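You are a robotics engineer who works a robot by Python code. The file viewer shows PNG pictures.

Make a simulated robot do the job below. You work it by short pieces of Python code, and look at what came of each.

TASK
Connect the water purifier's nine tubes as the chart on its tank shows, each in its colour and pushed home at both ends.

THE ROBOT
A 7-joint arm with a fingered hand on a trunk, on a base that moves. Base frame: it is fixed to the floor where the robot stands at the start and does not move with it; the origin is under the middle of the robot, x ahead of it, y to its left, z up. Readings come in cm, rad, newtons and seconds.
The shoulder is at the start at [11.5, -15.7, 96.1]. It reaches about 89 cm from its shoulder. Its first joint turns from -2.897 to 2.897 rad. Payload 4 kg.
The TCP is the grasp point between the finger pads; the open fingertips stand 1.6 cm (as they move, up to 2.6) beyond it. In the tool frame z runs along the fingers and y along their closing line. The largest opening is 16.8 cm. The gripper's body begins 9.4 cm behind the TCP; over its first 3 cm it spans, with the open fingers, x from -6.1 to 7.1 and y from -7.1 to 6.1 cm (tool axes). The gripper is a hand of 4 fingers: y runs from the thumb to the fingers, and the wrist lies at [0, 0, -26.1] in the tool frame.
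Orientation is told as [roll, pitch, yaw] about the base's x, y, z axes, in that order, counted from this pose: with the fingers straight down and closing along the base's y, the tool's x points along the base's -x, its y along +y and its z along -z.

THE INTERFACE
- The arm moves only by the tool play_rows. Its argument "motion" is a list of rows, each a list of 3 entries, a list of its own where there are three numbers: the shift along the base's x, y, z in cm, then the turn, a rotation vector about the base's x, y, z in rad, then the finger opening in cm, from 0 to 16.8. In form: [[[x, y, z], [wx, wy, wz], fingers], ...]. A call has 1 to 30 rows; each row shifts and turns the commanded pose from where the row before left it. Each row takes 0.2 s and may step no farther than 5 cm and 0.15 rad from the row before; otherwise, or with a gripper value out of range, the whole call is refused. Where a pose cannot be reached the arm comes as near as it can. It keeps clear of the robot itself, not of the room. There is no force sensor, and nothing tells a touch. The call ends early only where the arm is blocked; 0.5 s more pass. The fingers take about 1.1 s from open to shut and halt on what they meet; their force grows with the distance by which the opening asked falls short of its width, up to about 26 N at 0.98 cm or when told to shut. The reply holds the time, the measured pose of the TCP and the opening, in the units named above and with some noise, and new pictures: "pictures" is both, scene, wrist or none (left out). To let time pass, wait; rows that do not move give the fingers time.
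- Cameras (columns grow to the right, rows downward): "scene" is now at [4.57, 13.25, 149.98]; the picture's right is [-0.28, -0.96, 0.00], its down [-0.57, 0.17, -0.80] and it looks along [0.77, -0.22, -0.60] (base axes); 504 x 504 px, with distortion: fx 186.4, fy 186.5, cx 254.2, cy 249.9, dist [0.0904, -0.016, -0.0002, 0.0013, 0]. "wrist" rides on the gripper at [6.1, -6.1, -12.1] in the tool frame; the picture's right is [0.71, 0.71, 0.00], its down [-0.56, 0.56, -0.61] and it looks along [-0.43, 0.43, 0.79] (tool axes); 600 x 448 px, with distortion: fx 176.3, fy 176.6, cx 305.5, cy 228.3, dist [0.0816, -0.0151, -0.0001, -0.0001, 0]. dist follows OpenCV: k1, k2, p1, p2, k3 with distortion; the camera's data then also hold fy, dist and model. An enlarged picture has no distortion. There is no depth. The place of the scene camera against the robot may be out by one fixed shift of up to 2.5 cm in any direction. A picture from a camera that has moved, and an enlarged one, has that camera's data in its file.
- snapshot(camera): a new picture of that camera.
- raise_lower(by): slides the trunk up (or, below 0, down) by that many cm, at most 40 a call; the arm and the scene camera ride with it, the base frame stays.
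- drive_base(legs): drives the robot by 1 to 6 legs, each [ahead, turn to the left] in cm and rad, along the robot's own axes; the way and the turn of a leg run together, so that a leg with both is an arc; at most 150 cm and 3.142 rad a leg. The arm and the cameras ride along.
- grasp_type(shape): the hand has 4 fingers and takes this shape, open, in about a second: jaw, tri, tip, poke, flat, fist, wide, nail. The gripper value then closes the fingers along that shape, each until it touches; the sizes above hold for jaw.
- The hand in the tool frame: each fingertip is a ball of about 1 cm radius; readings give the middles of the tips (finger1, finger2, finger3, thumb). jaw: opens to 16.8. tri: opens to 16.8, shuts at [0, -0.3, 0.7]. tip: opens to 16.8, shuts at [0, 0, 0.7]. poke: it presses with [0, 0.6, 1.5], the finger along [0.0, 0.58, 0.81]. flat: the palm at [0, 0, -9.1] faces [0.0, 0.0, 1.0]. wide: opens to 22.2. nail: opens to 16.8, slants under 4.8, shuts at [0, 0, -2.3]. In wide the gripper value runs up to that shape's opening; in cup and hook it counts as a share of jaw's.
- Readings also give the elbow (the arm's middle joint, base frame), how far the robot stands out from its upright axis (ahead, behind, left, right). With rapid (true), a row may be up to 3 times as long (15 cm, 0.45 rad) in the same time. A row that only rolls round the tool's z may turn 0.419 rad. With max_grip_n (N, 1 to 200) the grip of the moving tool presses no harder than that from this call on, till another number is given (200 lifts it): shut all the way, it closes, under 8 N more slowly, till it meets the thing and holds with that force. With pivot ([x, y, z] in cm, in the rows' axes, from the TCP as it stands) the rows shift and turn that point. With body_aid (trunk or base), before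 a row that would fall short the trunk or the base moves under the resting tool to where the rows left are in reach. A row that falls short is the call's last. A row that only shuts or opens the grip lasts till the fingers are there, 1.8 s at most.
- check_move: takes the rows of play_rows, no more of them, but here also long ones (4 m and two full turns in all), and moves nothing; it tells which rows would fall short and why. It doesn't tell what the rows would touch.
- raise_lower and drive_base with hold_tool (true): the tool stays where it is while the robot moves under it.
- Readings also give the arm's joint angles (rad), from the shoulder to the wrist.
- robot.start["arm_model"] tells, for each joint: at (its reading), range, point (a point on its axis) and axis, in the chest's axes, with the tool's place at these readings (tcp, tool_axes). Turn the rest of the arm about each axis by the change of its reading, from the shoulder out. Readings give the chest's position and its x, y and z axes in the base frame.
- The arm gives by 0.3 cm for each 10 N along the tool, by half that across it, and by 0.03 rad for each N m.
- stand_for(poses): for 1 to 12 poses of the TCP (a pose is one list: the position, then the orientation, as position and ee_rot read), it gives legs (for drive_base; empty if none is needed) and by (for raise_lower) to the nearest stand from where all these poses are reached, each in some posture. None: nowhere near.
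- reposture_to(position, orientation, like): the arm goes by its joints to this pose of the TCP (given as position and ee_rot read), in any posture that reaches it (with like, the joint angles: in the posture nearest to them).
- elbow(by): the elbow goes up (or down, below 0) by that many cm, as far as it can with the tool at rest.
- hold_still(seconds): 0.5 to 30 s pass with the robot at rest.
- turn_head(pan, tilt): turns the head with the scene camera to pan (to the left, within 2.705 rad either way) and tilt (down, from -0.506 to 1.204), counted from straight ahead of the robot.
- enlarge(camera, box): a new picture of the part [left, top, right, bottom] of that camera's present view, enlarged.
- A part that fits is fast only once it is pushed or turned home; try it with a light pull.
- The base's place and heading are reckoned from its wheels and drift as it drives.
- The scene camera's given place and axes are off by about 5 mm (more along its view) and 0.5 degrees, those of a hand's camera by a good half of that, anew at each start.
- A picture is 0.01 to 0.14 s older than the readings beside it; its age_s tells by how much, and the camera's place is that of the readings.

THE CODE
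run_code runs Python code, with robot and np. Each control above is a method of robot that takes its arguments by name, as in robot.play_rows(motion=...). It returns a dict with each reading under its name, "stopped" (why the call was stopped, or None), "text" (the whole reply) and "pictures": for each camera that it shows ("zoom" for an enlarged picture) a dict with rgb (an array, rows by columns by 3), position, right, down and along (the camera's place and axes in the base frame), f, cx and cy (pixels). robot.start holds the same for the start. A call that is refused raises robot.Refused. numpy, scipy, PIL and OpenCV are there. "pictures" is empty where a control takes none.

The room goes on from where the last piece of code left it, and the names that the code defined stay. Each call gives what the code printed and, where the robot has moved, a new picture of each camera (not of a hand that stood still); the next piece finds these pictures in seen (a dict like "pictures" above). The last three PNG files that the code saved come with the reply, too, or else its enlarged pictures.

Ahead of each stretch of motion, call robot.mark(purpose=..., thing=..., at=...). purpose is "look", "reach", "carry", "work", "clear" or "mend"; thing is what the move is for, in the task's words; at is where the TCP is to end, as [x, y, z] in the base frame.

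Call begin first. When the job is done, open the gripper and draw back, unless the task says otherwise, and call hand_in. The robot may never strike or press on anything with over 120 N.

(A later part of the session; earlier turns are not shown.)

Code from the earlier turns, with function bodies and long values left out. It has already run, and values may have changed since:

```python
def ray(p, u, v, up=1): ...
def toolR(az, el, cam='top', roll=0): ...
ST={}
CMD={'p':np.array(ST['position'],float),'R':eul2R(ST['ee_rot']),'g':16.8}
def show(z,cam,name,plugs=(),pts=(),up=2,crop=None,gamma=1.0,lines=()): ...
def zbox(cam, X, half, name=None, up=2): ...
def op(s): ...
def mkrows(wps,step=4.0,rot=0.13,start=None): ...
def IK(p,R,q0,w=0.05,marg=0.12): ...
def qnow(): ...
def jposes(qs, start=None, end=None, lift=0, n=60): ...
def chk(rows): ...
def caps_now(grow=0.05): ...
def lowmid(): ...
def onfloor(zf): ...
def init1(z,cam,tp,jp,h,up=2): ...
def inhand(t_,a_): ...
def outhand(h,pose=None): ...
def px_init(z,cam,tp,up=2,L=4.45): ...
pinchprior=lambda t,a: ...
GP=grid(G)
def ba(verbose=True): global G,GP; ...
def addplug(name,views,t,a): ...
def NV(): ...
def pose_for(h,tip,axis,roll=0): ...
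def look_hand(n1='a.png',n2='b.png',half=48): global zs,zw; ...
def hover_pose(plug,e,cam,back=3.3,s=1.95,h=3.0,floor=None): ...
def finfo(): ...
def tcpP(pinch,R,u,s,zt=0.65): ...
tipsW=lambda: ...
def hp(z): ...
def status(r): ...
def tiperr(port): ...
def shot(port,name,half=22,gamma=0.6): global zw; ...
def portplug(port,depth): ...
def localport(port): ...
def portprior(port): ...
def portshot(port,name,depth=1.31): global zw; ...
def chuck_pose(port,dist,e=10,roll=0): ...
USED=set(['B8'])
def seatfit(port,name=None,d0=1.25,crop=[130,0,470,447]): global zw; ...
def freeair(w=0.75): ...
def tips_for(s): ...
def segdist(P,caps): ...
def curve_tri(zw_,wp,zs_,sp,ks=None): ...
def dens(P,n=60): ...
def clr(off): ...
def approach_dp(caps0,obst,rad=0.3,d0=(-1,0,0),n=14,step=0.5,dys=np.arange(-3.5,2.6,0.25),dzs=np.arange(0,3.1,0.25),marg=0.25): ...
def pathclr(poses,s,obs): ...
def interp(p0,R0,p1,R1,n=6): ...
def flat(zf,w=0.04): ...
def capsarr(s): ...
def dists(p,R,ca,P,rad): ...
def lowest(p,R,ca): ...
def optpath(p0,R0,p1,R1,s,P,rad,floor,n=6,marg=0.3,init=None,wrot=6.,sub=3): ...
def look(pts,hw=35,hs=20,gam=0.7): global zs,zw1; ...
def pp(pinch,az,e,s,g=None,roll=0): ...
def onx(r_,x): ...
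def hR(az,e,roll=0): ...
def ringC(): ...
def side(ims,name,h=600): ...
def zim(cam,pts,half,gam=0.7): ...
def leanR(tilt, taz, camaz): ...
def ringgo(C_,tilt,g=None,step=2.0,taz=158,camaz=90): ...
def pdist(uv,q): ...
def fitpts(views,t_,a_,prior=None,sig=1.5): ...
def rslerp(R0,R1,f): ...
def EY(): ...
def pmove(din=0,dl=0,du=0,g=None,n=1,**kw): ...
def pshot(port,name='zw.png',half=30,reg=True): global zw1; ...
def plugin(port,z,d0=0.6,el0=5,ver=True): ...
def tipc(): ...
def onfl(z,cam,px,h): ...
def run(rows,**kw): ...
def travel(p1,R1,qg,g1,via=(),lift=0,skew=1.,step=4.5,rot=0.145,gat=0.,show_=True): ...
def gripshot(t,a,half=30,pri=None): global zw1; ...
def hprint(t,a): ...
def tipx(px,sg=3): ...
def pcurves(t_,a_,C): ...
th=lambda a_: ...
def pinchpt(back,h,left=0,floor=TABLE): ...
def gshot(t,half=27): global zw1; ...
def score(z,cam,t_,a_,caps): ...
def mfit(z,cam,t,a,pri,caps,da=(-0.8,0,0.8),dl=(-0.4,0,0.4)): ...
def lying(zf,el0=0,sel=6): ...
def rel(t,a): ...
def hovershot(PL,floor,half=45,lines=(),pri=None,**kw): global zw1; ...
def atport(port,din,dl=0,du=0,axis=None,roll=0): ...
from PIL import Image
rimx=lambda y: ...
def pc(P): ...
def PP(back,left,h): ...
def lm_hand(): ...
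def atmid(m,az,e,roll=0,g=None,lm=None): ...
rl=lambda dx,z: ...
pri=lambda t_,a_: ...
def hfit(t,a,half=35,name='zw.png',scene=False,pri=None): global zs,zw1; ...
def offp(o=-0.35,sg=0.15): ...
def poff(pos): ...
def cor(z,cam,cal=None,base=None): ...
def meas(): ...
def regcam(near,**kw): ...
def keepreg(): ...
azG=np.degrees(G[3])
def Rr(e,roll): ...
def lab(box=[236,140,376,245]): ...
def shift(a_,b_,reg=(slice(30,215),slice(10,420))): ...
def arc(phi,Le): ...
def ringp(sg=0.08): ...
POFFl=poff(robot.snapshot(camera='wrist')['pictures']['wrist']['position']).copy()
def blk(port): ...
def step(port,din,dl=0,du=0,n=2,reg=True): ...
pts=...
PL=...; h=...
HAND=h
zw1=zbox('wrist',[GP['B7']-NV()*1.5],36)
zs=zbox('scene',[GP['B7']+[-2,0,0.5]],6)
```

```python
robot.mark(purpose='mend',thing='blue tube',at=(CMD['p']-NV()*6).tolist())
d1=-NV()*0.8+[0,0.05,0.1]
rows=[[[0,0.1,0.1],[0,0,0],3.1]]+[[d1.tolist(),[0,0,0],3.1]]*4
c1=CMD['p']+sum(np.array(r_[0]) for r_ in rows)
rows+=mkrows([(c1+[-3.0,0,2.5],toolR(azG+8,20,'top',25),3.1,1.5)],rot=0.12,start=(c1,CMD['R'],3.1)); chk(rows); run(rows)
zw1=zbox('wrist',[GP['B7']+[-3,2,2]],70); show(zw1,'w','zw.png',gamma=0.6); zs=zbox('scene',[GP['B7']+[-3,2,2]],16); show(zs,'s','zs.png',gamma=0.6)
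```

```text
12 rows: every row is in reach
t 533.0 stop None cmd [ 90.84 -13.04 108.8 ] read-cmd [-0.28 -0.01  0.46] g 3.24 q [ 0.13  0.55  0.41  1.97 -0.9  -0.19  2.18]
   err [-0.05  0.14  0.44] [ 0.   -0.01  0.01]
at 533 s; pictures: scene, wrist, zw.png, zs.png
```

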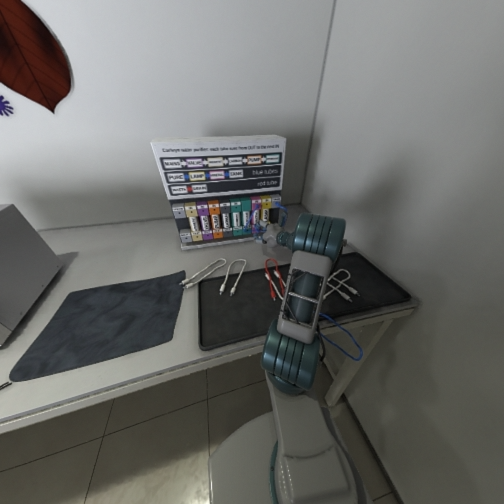

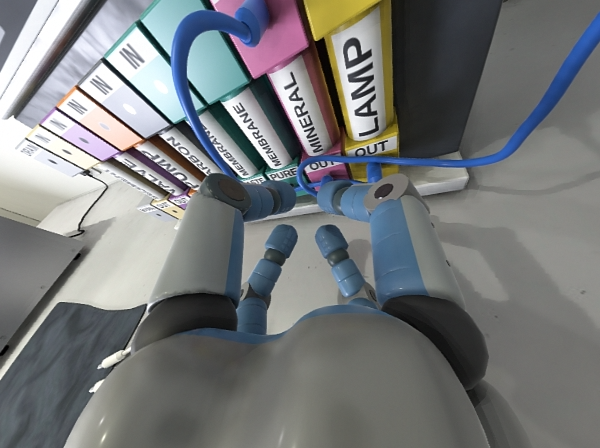

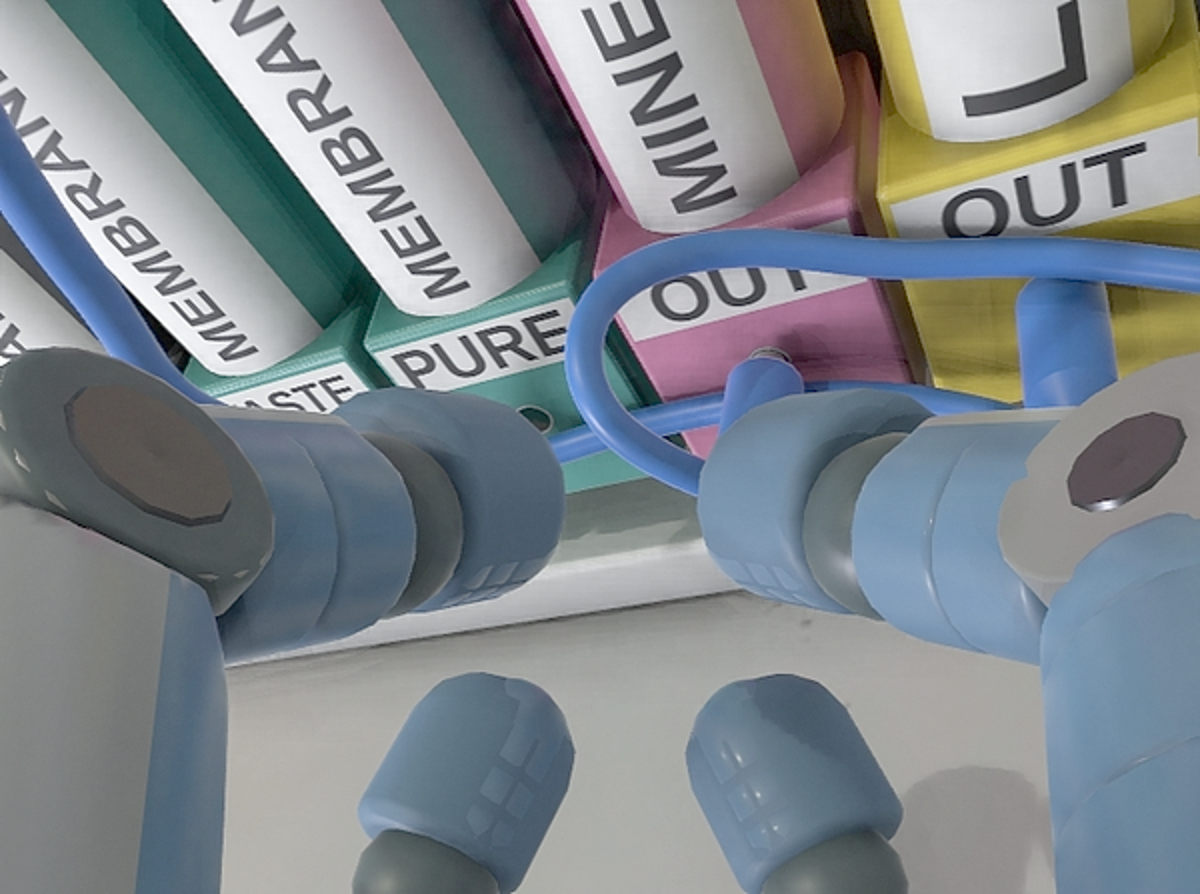

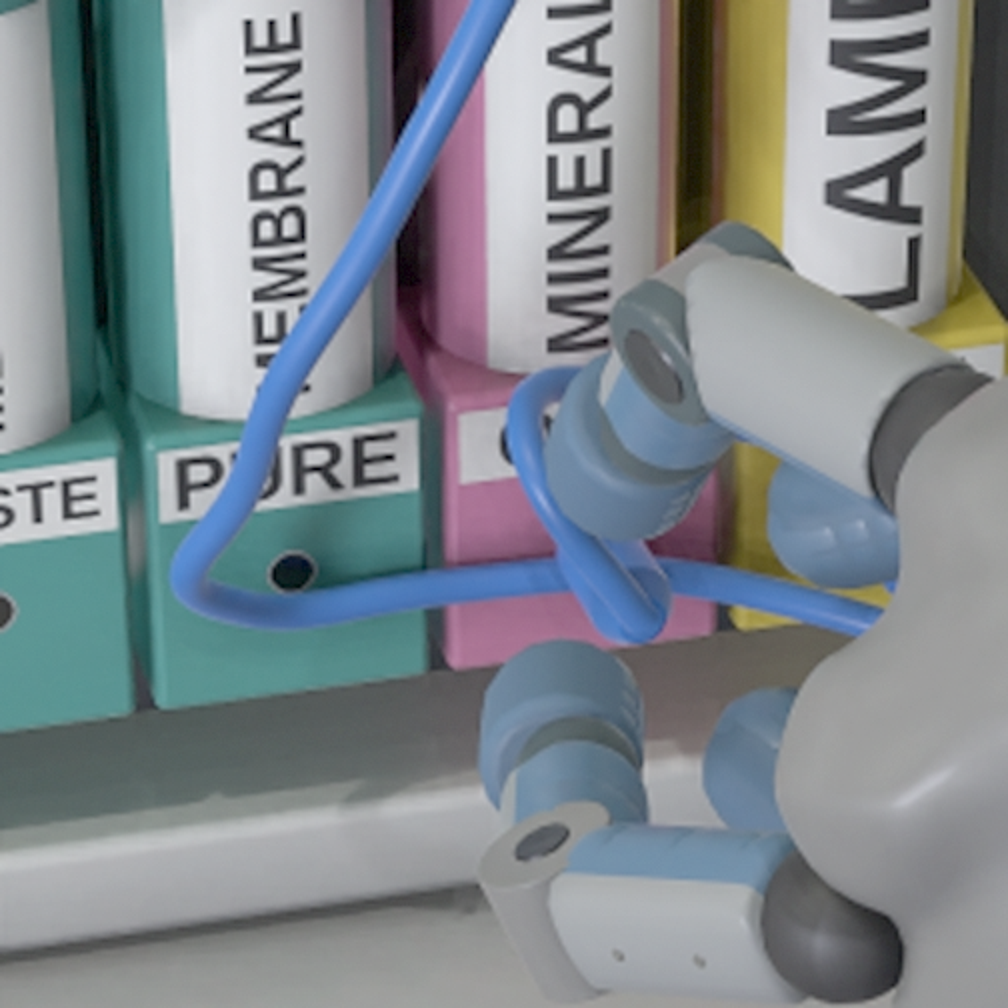

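```python
regcam('B7')
curve_tri(zw1,[(720,408),(660,418),(600,437),(562,450)],zs,[(560,575),(450,585),(350,600),(270,612),(205,595),(185,570)])
curve_tri(zw1,[(195,398),(130,345),(70,260),(10,150)],zs,[(185,570),(215,525),(255,460),(290,370),(350,270),(420,140),(490,10)])
for px in [(450,585),(350,600),(270,612),(205,595),(185,570),(215,525)]:
    r_=ray(cor(zs,'s'),*px,2); print(px,[(onx(r_,x)-GP['B7']).round(1).tolist() for x in (98.8,97.5,96,94.5)])
print(GP['B6']-GP['B7'])
```

```text
reg ['T2', 'B1', 'T1'] [-0.03  0.03  0.05] sd [0.05 0.08 0.03] rms 0.24
(720, 408) [(20, [99.07, -12.08, 105.37])]
(660, 418) [(49, [99.21, -10.8, 105.36])]
(600, 437) [(73, [98.86, -9.63, 105.6])]
(562, 450) [(90, [98.68, -8.84, 105.67])]
(195, 398) [(51, [94.19, -7.18, 112.52])]
(130, 345) [(71, [93.56, -7.71, 114.0])]
(70, 260) [(93, [93.21, -8.39, 115.42])]
(10, 150) [(115, [93.1, -9.04, 116.73])]
(450, 585) [[-0.2, 2.3, -0.6], [-1.5, 2.7, 0.3], [-3.0, 3.1, 1.2], [-4.5, 3.5, 2.1]]
(350, 600) [[-0.2, 4.0, -0.5], [-1.5, 4.4, 0.3], [-3.0, 4.8, 1.2], [-4.5, 5.2, 2.1]]
(270, 612) [[-0.2, 5.4, -0.5], [-1.5, 5.7, 0.3], [-3.0, 6.1, 1.2], [-4.5, 6.4, 2.1]]
(205, 595) [[-0.2, 6.5, -0.0], [-1.5, 6.8, 0.8], [-3.0, 7.1, 1.7], [-4.5, 7.5, 2.6]]
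(185, 570) [[-0.2, 6.8, 0.5], [-1.5, 7.1, 1.3], [-3.0, 7.4, 2.2], [-4.5, 7.8, 3.1]]
(215, 525) [[-0.2, 6.3, 1.3], [-1.5, 6.6, 2.0], [-3.0, 6.9, 2.9], [-4.5, 7.3, 3.8]]
[0.18 5.   0.  ]
at 533 s; pictures: 2280_zoom.png, 2282_zoom.png, 2284_zoom.png
```

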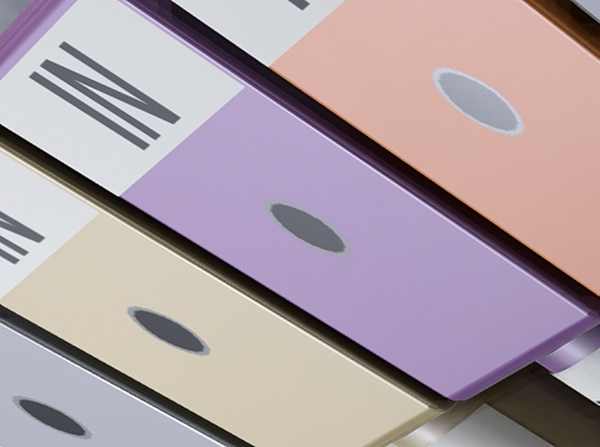

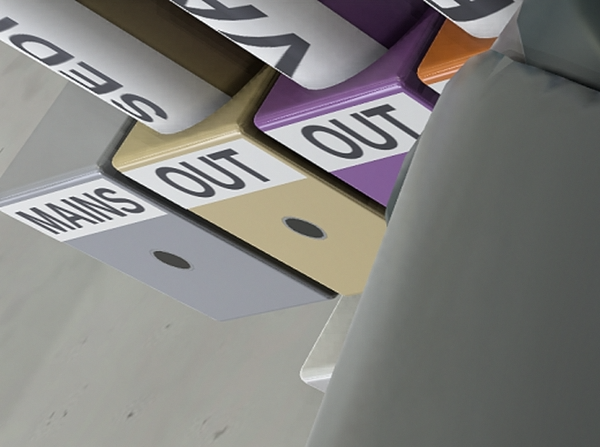

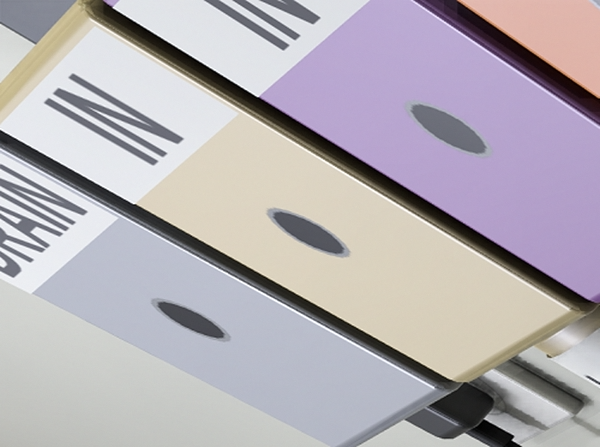

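```python
def PB(port,dist,y,z): return GP[port]-NV()*dist+EY()*y+np.array([0,0,z])
OFFS=np.array([-0.05,0.14,0.48]); Rd=hR(azG-8,38,-15); s_=1.5
fU=np.array([s_*np.sqrt(2),0,0.68])   # upper right fingertip in the hand
print((Rd@fU).round(2),(Rd@np.array([0,-s_*1.414,0.68])).round(2))
def atU(X): return X-Rd@fU-OFFS,Rd,op(s_)
w=[atU(PB('B7',8.5,4.6,2.6))+(2.5,),atU(PB('B7',4,5.3,1.8))+(2.5,),atU(PB('B7',1.15,5.2,1.4))+(1.5,)]
w[0]=(w[0][0],rslerp(CMD['R'],Rd,0.8),2.5,2.5); w=[(x[0],x[1],2.5,x[3]) for x in w]
rows=mkrows(w,rot=0.13); rr=chk(rows); print('low',lowest(*atU(PB('B7',1.0,5.2,-3.0))[:2],capsarr(1.5)))
robot.mark(purpose='mend',thing='blue tube',at=w[-1][0].tolist()); run(rows+[[[0,0,0],[0,0,0],2.5]]); regcam('B6'); print((tipsW()-GP['B7']).round(2))
zw1=zbox('wrist',[GP['B7']+[-1,3,0]],80); show(zw1,'w','zw.png',gamma=0.6); zs=zbox('scene',[GP['B7']+[-3,4,2]],18); show(zs,'s','zs.png',gamma=0.6)
```

```text
[ 1.45 -1.34  1.03] [1.49 1.6  0.42]
9 rows: every row is in reach
low 98.79827762558685
t 535.3 stop None cmd [ 96.62  -6.89 106.05] read-cmd [-0.19  0.05  0.26] g 2.51 q [-0.23  0.41  0.42  1.66 -0.    0.16  2.1 ]
   err [-0.04  0.2   0.2 ] [ 0. -0.  0.]
reg ['B3'] [-0.02  0.01 -0.  ] sd [0.05 0.06 0.08] rms 0.1
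[[-0.94  5.35  1.17]
 [-2.91  4.75 -1.29]
 [-2.85  7.85 -1.91]
 [-0.91  8.34  0.53]]
at 535 s; pictures: scene, wrist, zw.png, zs.png
```

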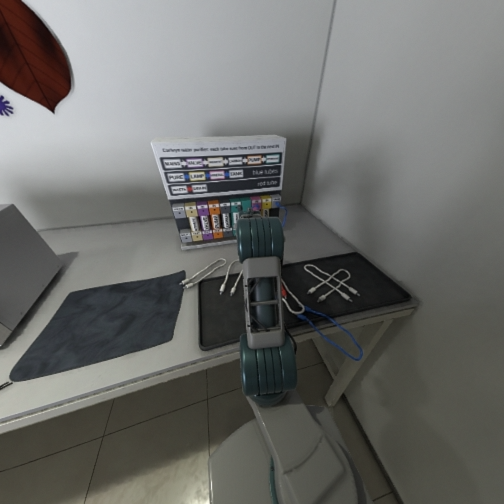

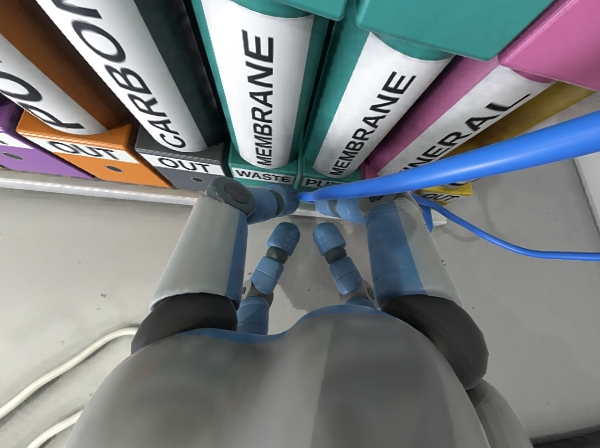

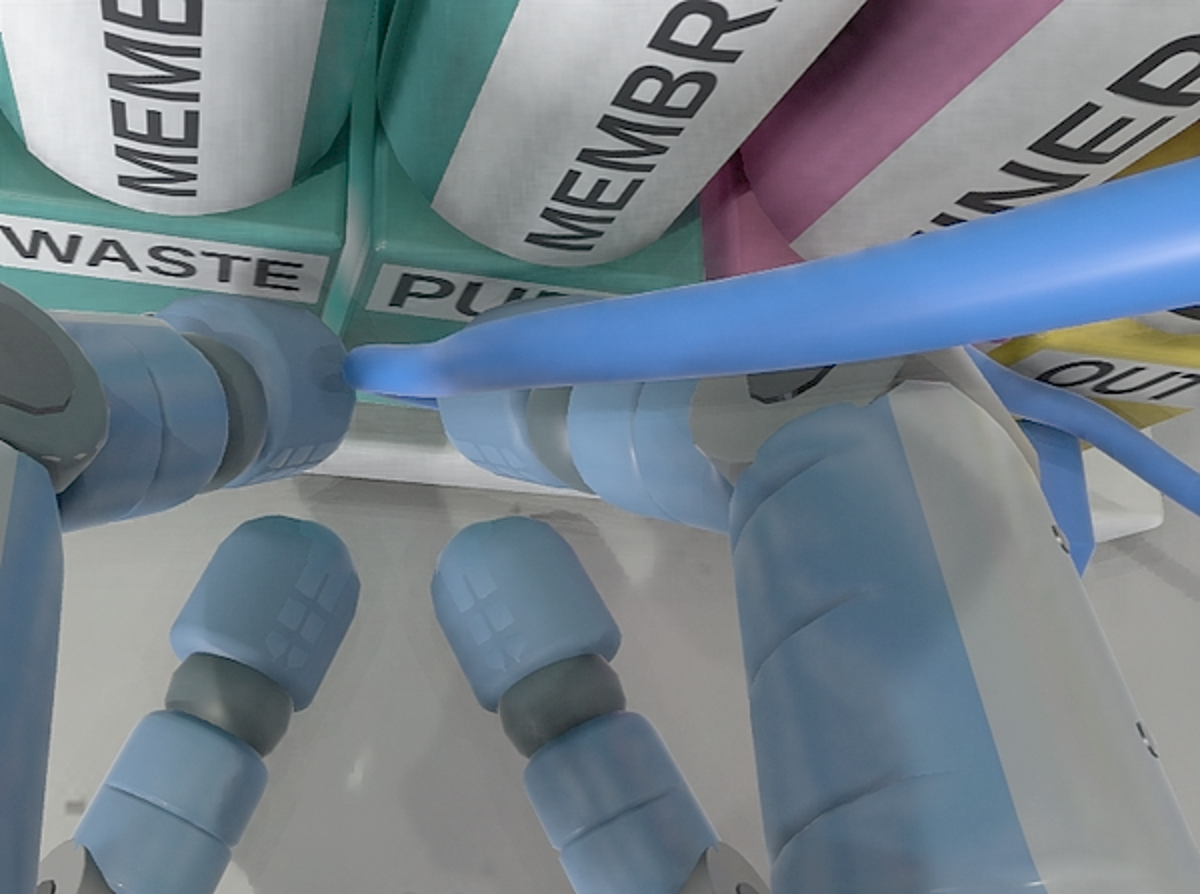

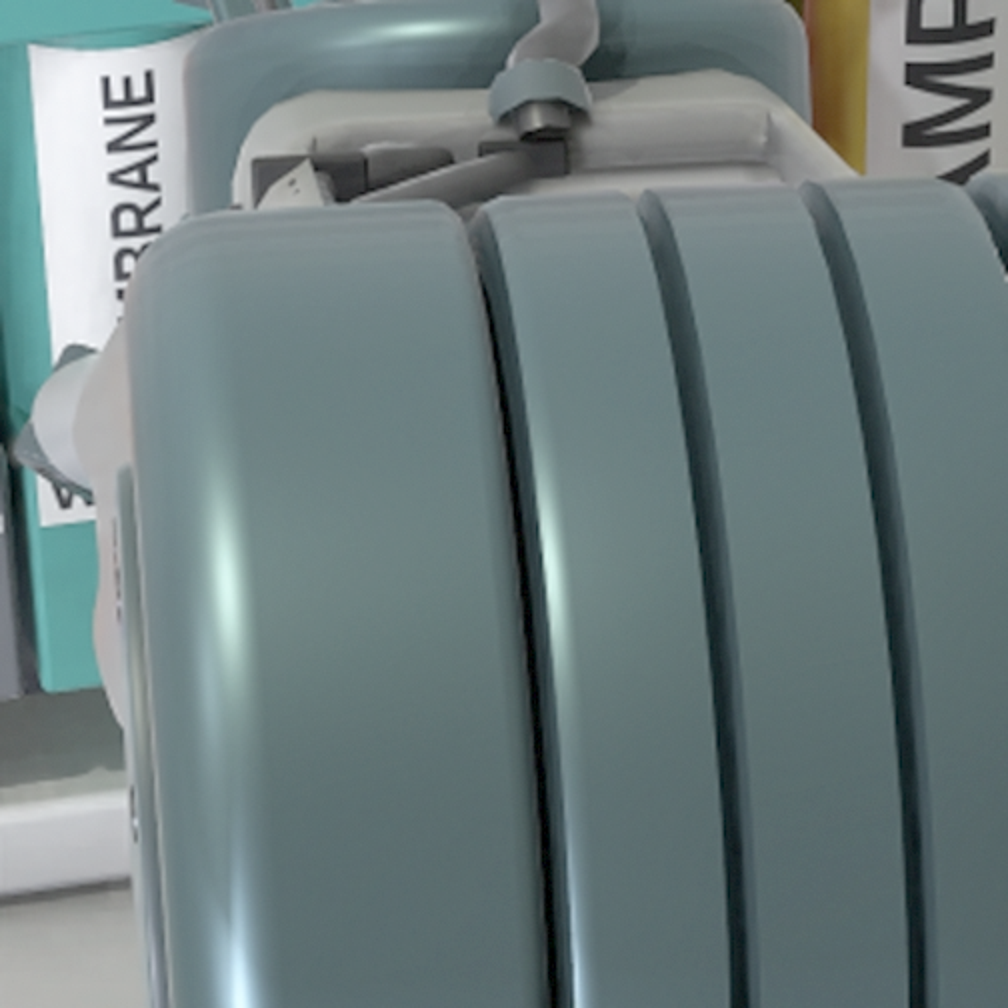

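```python
pmove(0.1,0,-3.9,n=5); print((tipsW()-GP['B7']).round(2))
zw1=zbox('wrist',[GP['B7']+[-1,3,-2]],90); show(zw1,'w','a.png',gamma=0.6)
w=[(CMD['p']+[-1.5,0,0.3],None,3.2,0.8),(CMD['p']+[-6.5,-0.5,1.5],None,3.2,2.0),(np.array([90.3,-13.2,108.0]),toolR(azG+7,20,'top',12),3.2,2.5)]
rows=mkrows(w,rot=0.12); chk(rows); run(rows)
zw1=zbox('wrist',[GP['B7']+[-3,1,0]],60); show(zw1,'w','zw.png',gamma=0.6); zs=zbox('scene',[GP['B7']+[-3,2,1]],16); show(zs,'s','zs.png',gamma=0.6)
```

```text
t 536.8 stop None cmd [ 96.72  -6.89 102.15] read-cmd [-0.37  0.31  0.37] g 2.51 q [-0.24  0.41  0.48  1.71 -0.    0.04  2.1 ]
   err [-0.31  0.27  0.29] [ 0. -0.  0.]
[[-1.09  5.41 -2.63]
 [-3.06  4.81 -5.1 ]
 [-3.    7.91 -5.72]
 [-1.06  8.39 -3.28]]
10 rows: every row is in reach
t 539.3 stop None cmd [ 90.3 -13.2 108. ] read-cmd [-0.03  0.17  0.31] g 3.21 q [ 0.1   0.54  0.35  2.05 -0.78 -0.25  2.  ]
   err [-0.1   0.21  0.35] [-0.    0.    0.01]
at 539 s; pictures: scene, wrist, a.png, zw.png, zs.png
```

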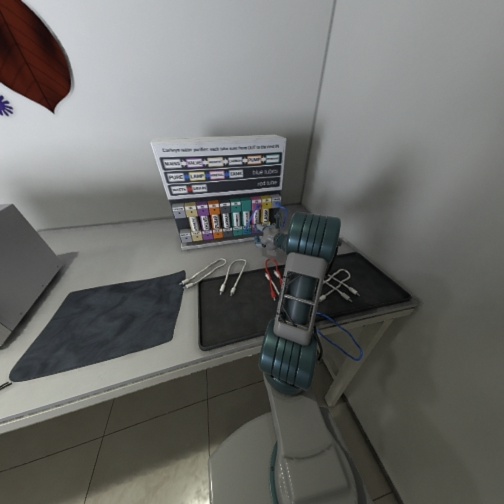

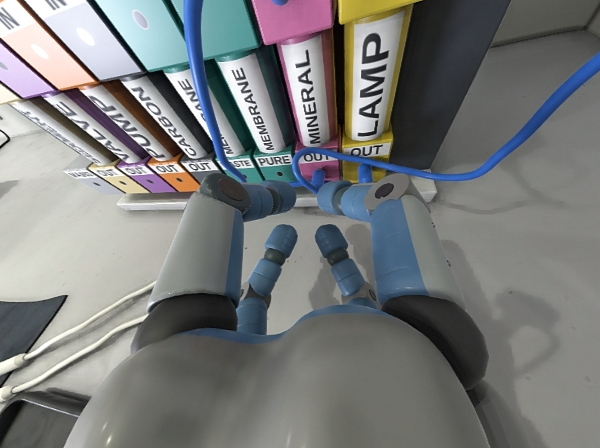

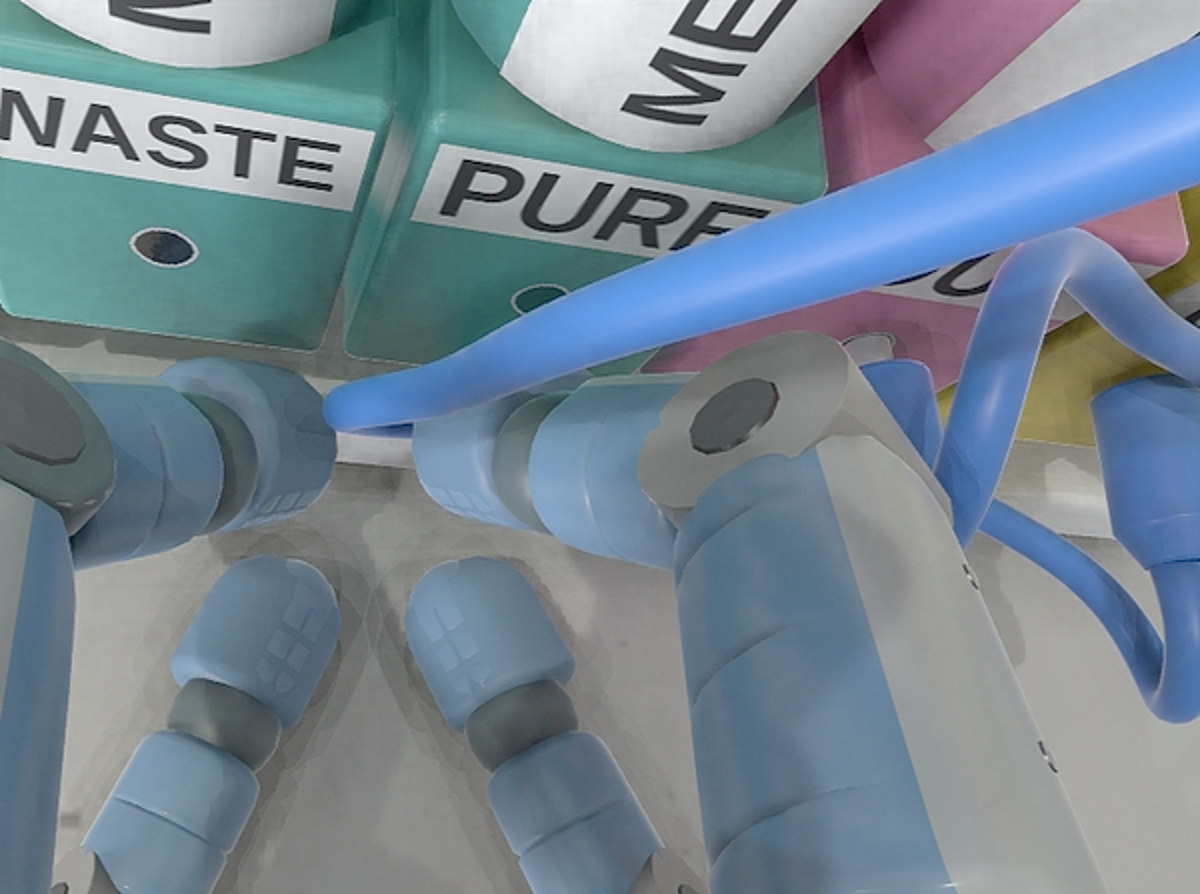

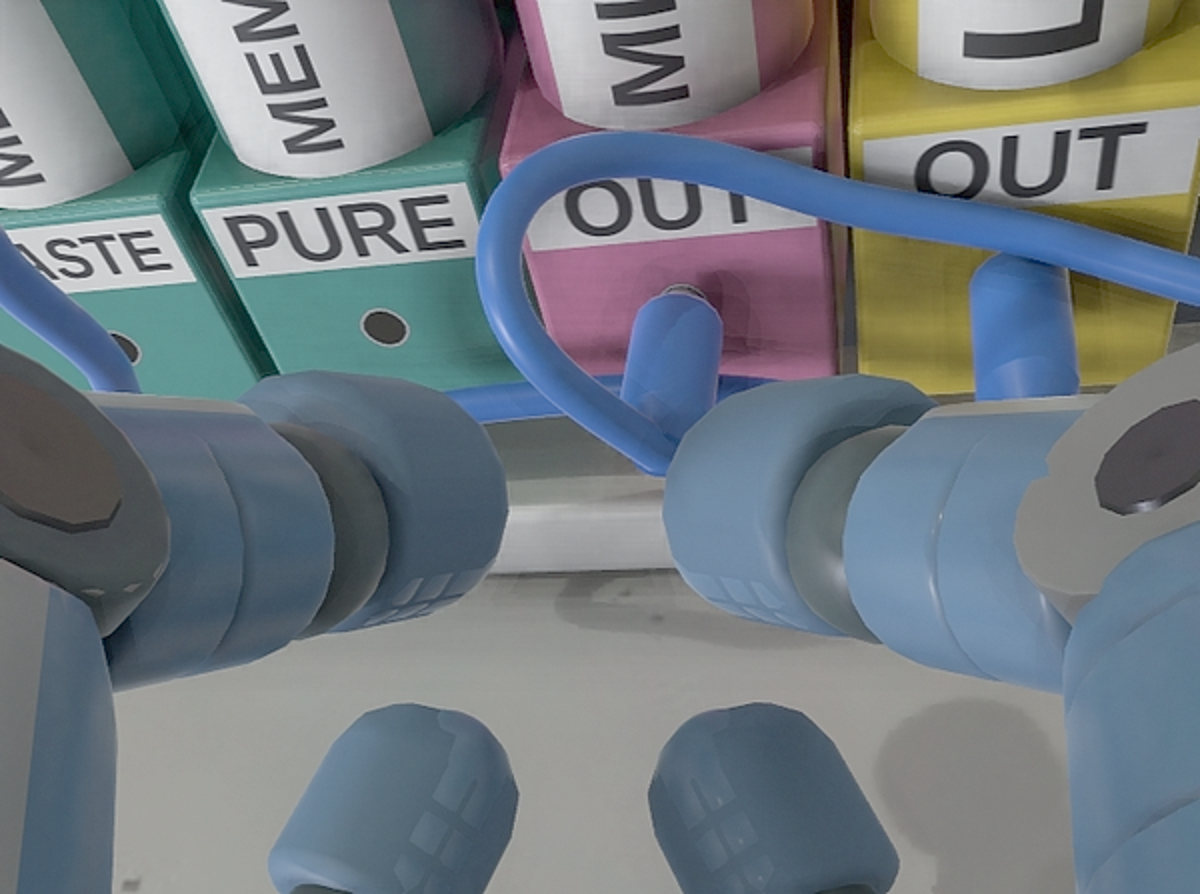

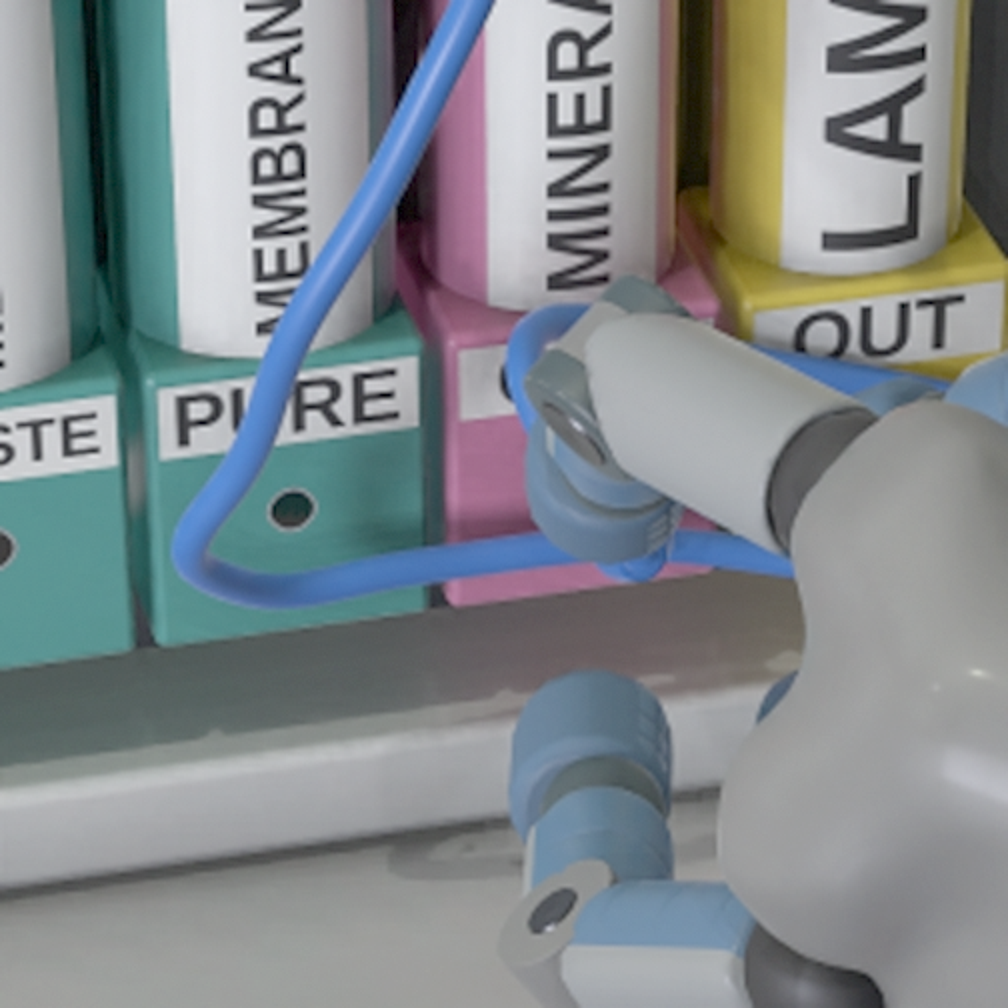

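```python
regcam('B7'); PLp=plugin('B7',zw1,0.7,0); print(PLp[0]-PLp[1]*4.11-GP['B7'])
for px in [(600,432),(545,380),(495,300)]:
    print([(onx(ray(cor(zw1,'w'),*px,2),x)-GP['B7']).round(1).tolist() for x in (95.3,96,97)])
OFFS=np.array([-0.1,0.15,0.48]); RO=45
def chuckR(e,roll,daz=0): return hR(azG+daz,e,roll)
Rc_=chuckR(8,RO,2); cen=PLp[0]-PLp[1]*3.15; pc_=cen-Rc_[:,2]*0.62-OFFS; print(cen-GP['B7'],lowest(pc_+OFFS,Rc_,capsarr(1.8)))
w=[(pc_-NV()*3+[0,0,0.5],Rc_,3.2,1.5),(pc_,Rc_,3.2,1.0)]
rows=mkrows(w,rot=0.13); chk(rows); robot.mark(purpose='reach',thing='blue tube',at=pc_.tolist()); run(rows); regcam('B7'); print(tipc()-GP['B7'],tipc()-cen)
zw1=zbox('wrist',[GP['B7']-NV()*1.8],40); PLp=plugin('B7',zw1,0.7,0); show(zw1,'w','zw.png',[PLp],gamma=0.6,pts=[GP['B7'],tipc()]); print(tipc()-(PLp[0]-PLp[1]*3.15))
```

```text
reg ['B6', 'B3'] [ 0.11 -0.01  0.02] sd [0.06 0.04 0.05] rms 0.59
B7 depth 0.79 az-rel,el [ 0.  -1.7] score 43.7
[-3.32  0.14  0.12]
[[-3.7, 0.8, 1.1], [-3.0, 1.0, 0.4], [-2.0, 1.3, -0.6]]
[[-3.7, 1.3, 2.1], [-3.0, 1.5, 1.5], [-2.0, 1.9, 0.6]]
[[-3.7, 1.6, 3.5], [-3.0, 1.9, 2.9], [-2.0, 2.2, 2.1]]
[-2.36  0.11  0.09] 99.85741421918722
10 rows: every row is in reach
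t 541.7 stop None cmd [ 96.12 -13.37 105.85] read-cmd [-0.26  0.1   0.5 ] g 3.21 q [-0.05  0.58  0.61  1.94 -0.71 -0.68  2.57]
   err [-0.19  0.09  0.44] [-0.   -0.    0.01]
reg ['T3', 'T2', 'T1', 'T0'] [ 0.05 -0.02  0.17] sd [0.05 0.09 0.03] rms 0.59
[-2.32  0.05  0.27] [ 0.03 -0.06  0.18]
B7 depth 0.72 az-rel,el [ 0.5 -4.6] score 49.8
[0.1  0.05 0.07]
at 542 s; pictures: scene, wrist, zw.png
```

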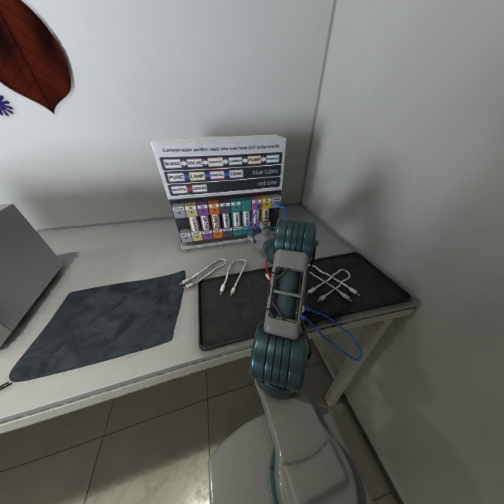

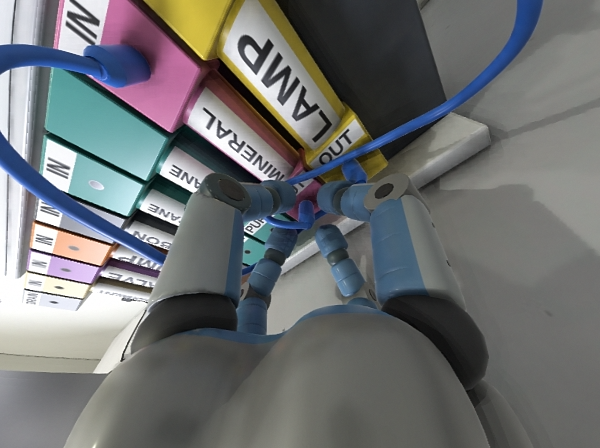

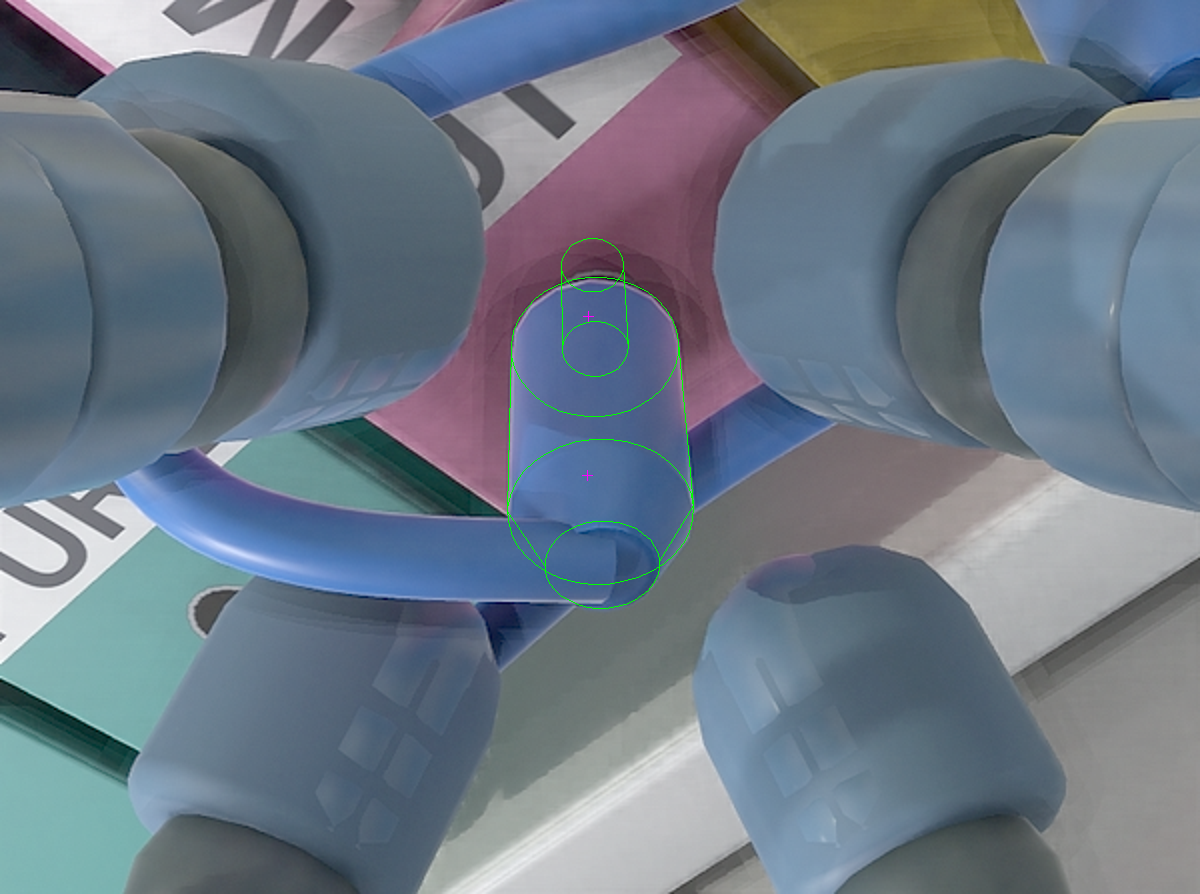

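```python
def pushhome(port,maxc=1.9,dz=0,dl=0):
    global POFFl
    POFFl=poff(robot.snapshot(camera='wrist')['pictures']['wrist']['position']).copy()
    robot.mark(purpose='work',thing=THING,at=(CMD['p']+NV()*0.6).tolist())
    run([[[0,0,0],[0,0,0],0.0]],max_grip_n=200,quiet=True); keepreg(); p0=meas()[0]; c0=CMD['p'].copy(); print('ring',(tipc()-GP[port]).round(2),'g',ST['gripper_width'])
    ims=[]; prev=0; log=[]
    for k,d in enumerate((0.7,0.35,0.3,0.3,0.25)):
        pmove(d,dl if k==0 else 0,dz if k==0 else 0,n=2 if k==0 else 1,quiet=True); keepreg(); adv=(meas()[0]-p0); c=(CMD['p']-c0)@NV(); a_=adv@NV()
        print('cmd %.2f adv %.2f lag %.2f'%(c,a_,c-a_),'ring',(tipc()-GP[port]).round(2),'g',ST['gripper_width'])
        ims.append(Image.fromarray((255*(lab([226,130,386,250])/255.)**0.6).astype(np.uint8)))
        if c-a_>0.88 or c>=maxc or (a_>0.5 and c-a_>0.7): break
    side([ims[0],ims[-1]],'a.png',h=500); return c-a_
THING='blue tube'
lag=pushhome('B7',dz=-0.2,dl=-0.05)
```

```text
ring [-2.35  0.11  0.24] g 0.78
cmd 0.70 adv 0.30 lag 0.40 ring [-2.05  0.15  0.22] g 0.81
cmd 1.05 adv 0.70 lag 0.35 ring [-1.66 -0.07  0.05] g 0.82
cmd 1.35 adv 0.78 lag 0.57 ring [-1.58  0.    0.05] g 0.82
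cmd 1.65 adv 0.81 lag 0.84 ring [-1.62 -0.02  0.05] g 0.84
at 546 s; pictures: scene, wrist, a.png
```

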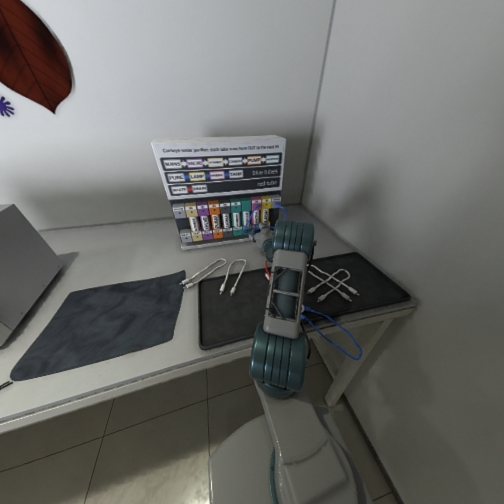

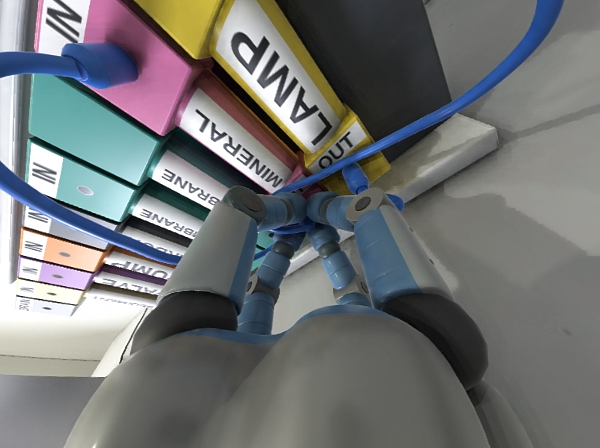

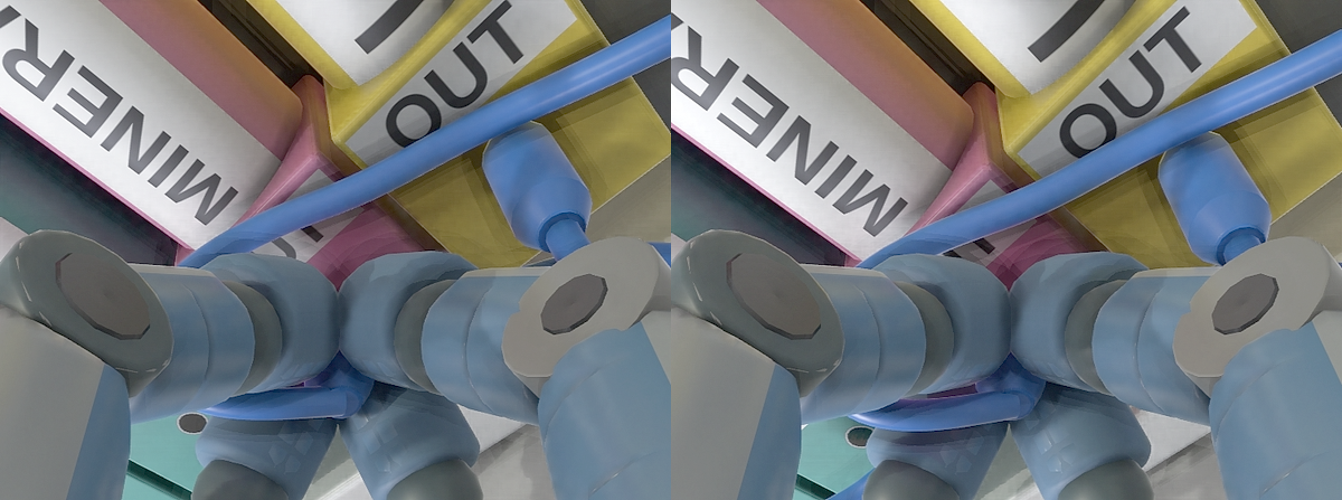

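```python
def letgo(port,lag,back=1.0,g=3.2):
    robot.mark(purpose='clear',thing=THING,at=(CMD['p']-NV()*(lag+back)).tolist())
    pmove(-lag+0.05,0,0,n=1,quiet=True); run([[[0,0,0],[0,0,0],g]],quiet=True); pmove(-back,0,0.1,n=1,quiet=True)
    regcam(port); return seatfit(port,'zw.png',d0=1.3,crop=None)
d_=letgo('B7',lag)
zs=zbox('scene',[GP['T9']+[-3,0,2],GP['B5']+[-3,0,-4]],8); show(zs,'s','zs.png',gamma=0.7)
```

```text
reg ['T3', 'T2', 'T1'] [-0.03  0.01  0.11] sd [0.05 0.09 0.03] rms 0.4
B7 depth 1.32 gap -0.01
at 548 s; pictures: scene, wrist, zw.png, zs.png
```

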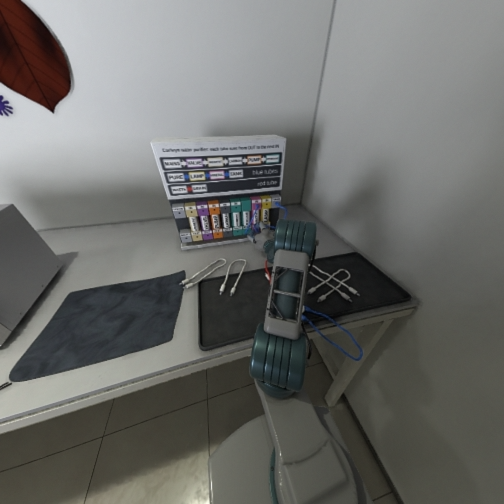

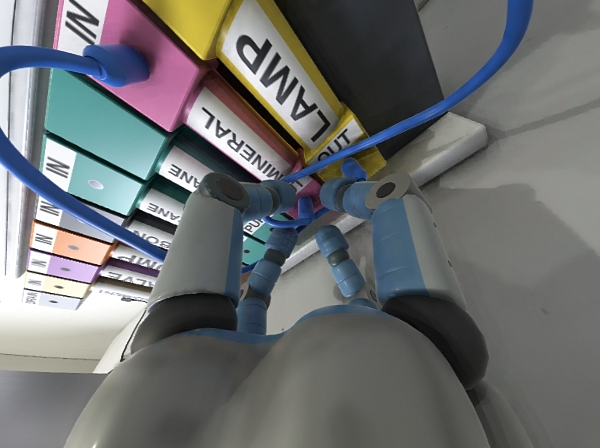

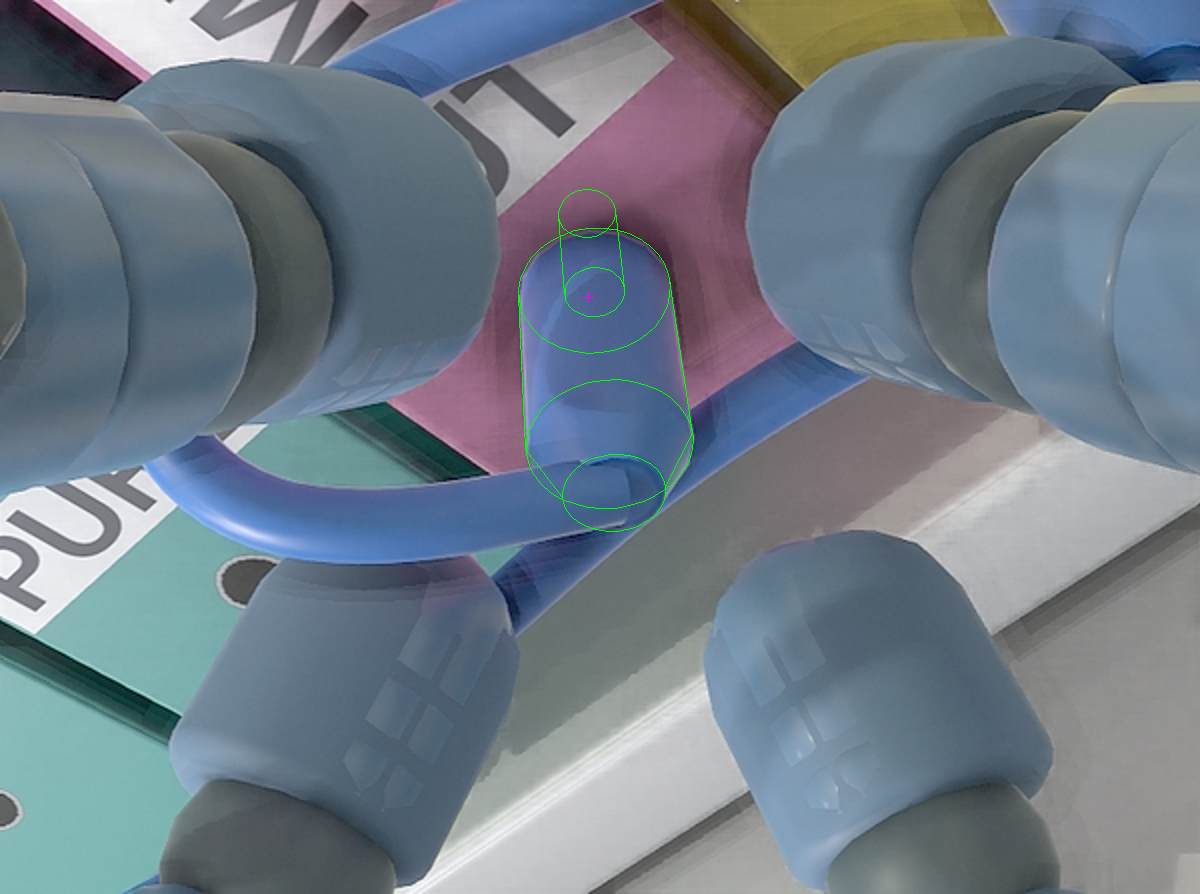

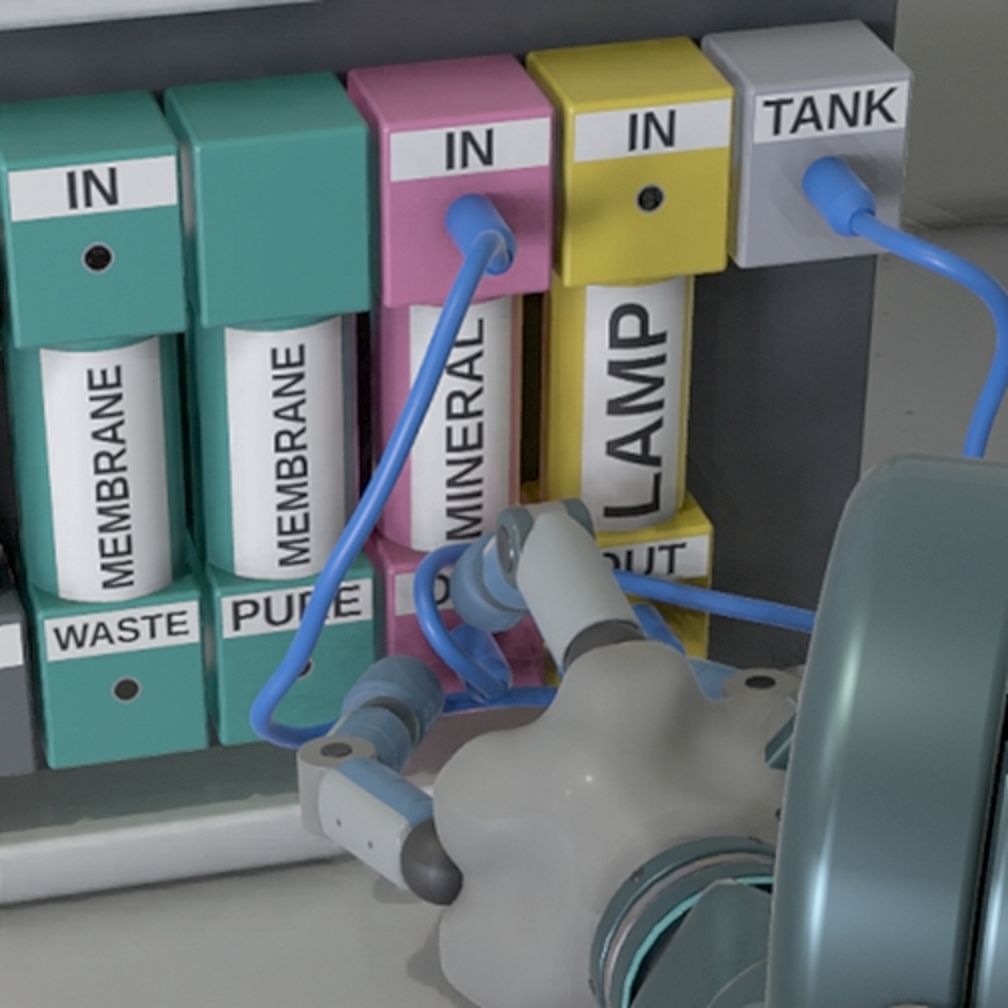

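```python
USED.add('B7')
am=robot.start['arm_model']; print([j['range'] for j in am['joints']] if 'joints' in am else am)
def iks(p,R,n=14,seed=0):
    rng=np.random.default_rng(seed); out=[]
    for k in range(n):
        q0=qnow() if k==0 else qnow()+rng.normal(0,0.8,7)
        q,er=IK(p,R,q0)
        if er<0.1 and all(np.abs(q-o).max()>0.5 for o in out): out.append(q)
    return sorted(out,key=lambda q:np.abs(q-qnow()).sum())
for P_,az,e in (([52,-16.7,100.6],45,55),([52,-16.7,110],45,55),([49,-13.7,100.6],45,65)):
    p_,R_,_=pp(P_,az,e,1.6); print(P_,[q.round(2).tolist() for q in iks(p_,R_)[:3]])
```

```text
{'at': [1.2329, -1.45473, -0.5339, 2.35532, -0.00017, 1.32017, -1.34879], 'range': [[-2.86234, 2.86234], [-2.35619, 2.35619], [-1.46608, 2.05949], [0.03491, 2.56563], [-1.46608, 1.46608], [-2.00713, 2.00713], [-3.00197, 3.00197]], 'point': [[6.0, 0.0, -15.97], [11.5, -15.66, -7.97], [11.5, -15.66, 0.01], [1.5, -17.91, 24.41], [22.36, -13.21, 22.65], [29.44, -11.61, 20.79], [29.44, -11.61, 13.79]], 'axis': [[0.0, 0.0, -1.0], [0.0, 0.0, -1.0], [-0.22, 0.9755, 0.0], [-0.22, 0.9755, 0.0], [-0.2419, -0.0546, -0.9688], [-0.2202, 0.9755, 0.0], [0.0, 0.0, -1.0]], 'slides': [False, False, False, False, False, False, False], 'tcp': [29.44, -11.61, -5.28], 'tool_axes': [[-1.0, 0.0, 0.0], [0.0, 1.0, 0.0], [0.0, 0.0, -1.0]]}
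[52, -16.7, 100.6] [[0.12, 1.48, 0.0, 2.3, -1.03, 1.09, 0.85], [-0.43, 1.99, 0.35, 1.86, -1.2, 1.12, 1.07], [1.64, -1.02, -0.05, 2.31, -0.76, 0.61, 1.49]]
[52, -16.7, 110] [[1.28, -0.39, -0.29, 2.2, -1.22, 0.92, 1.78]]
[49, -13.7, 100.6] [[-0.2, 1.74, -0.11, 2.3, -0.82, 1.14, 0.75], [1.67, -1.34, -0.17, 2.32, -0.53, 0.72, 1.64]]
at 548 s; pictures: none, as the robot has not moved
```

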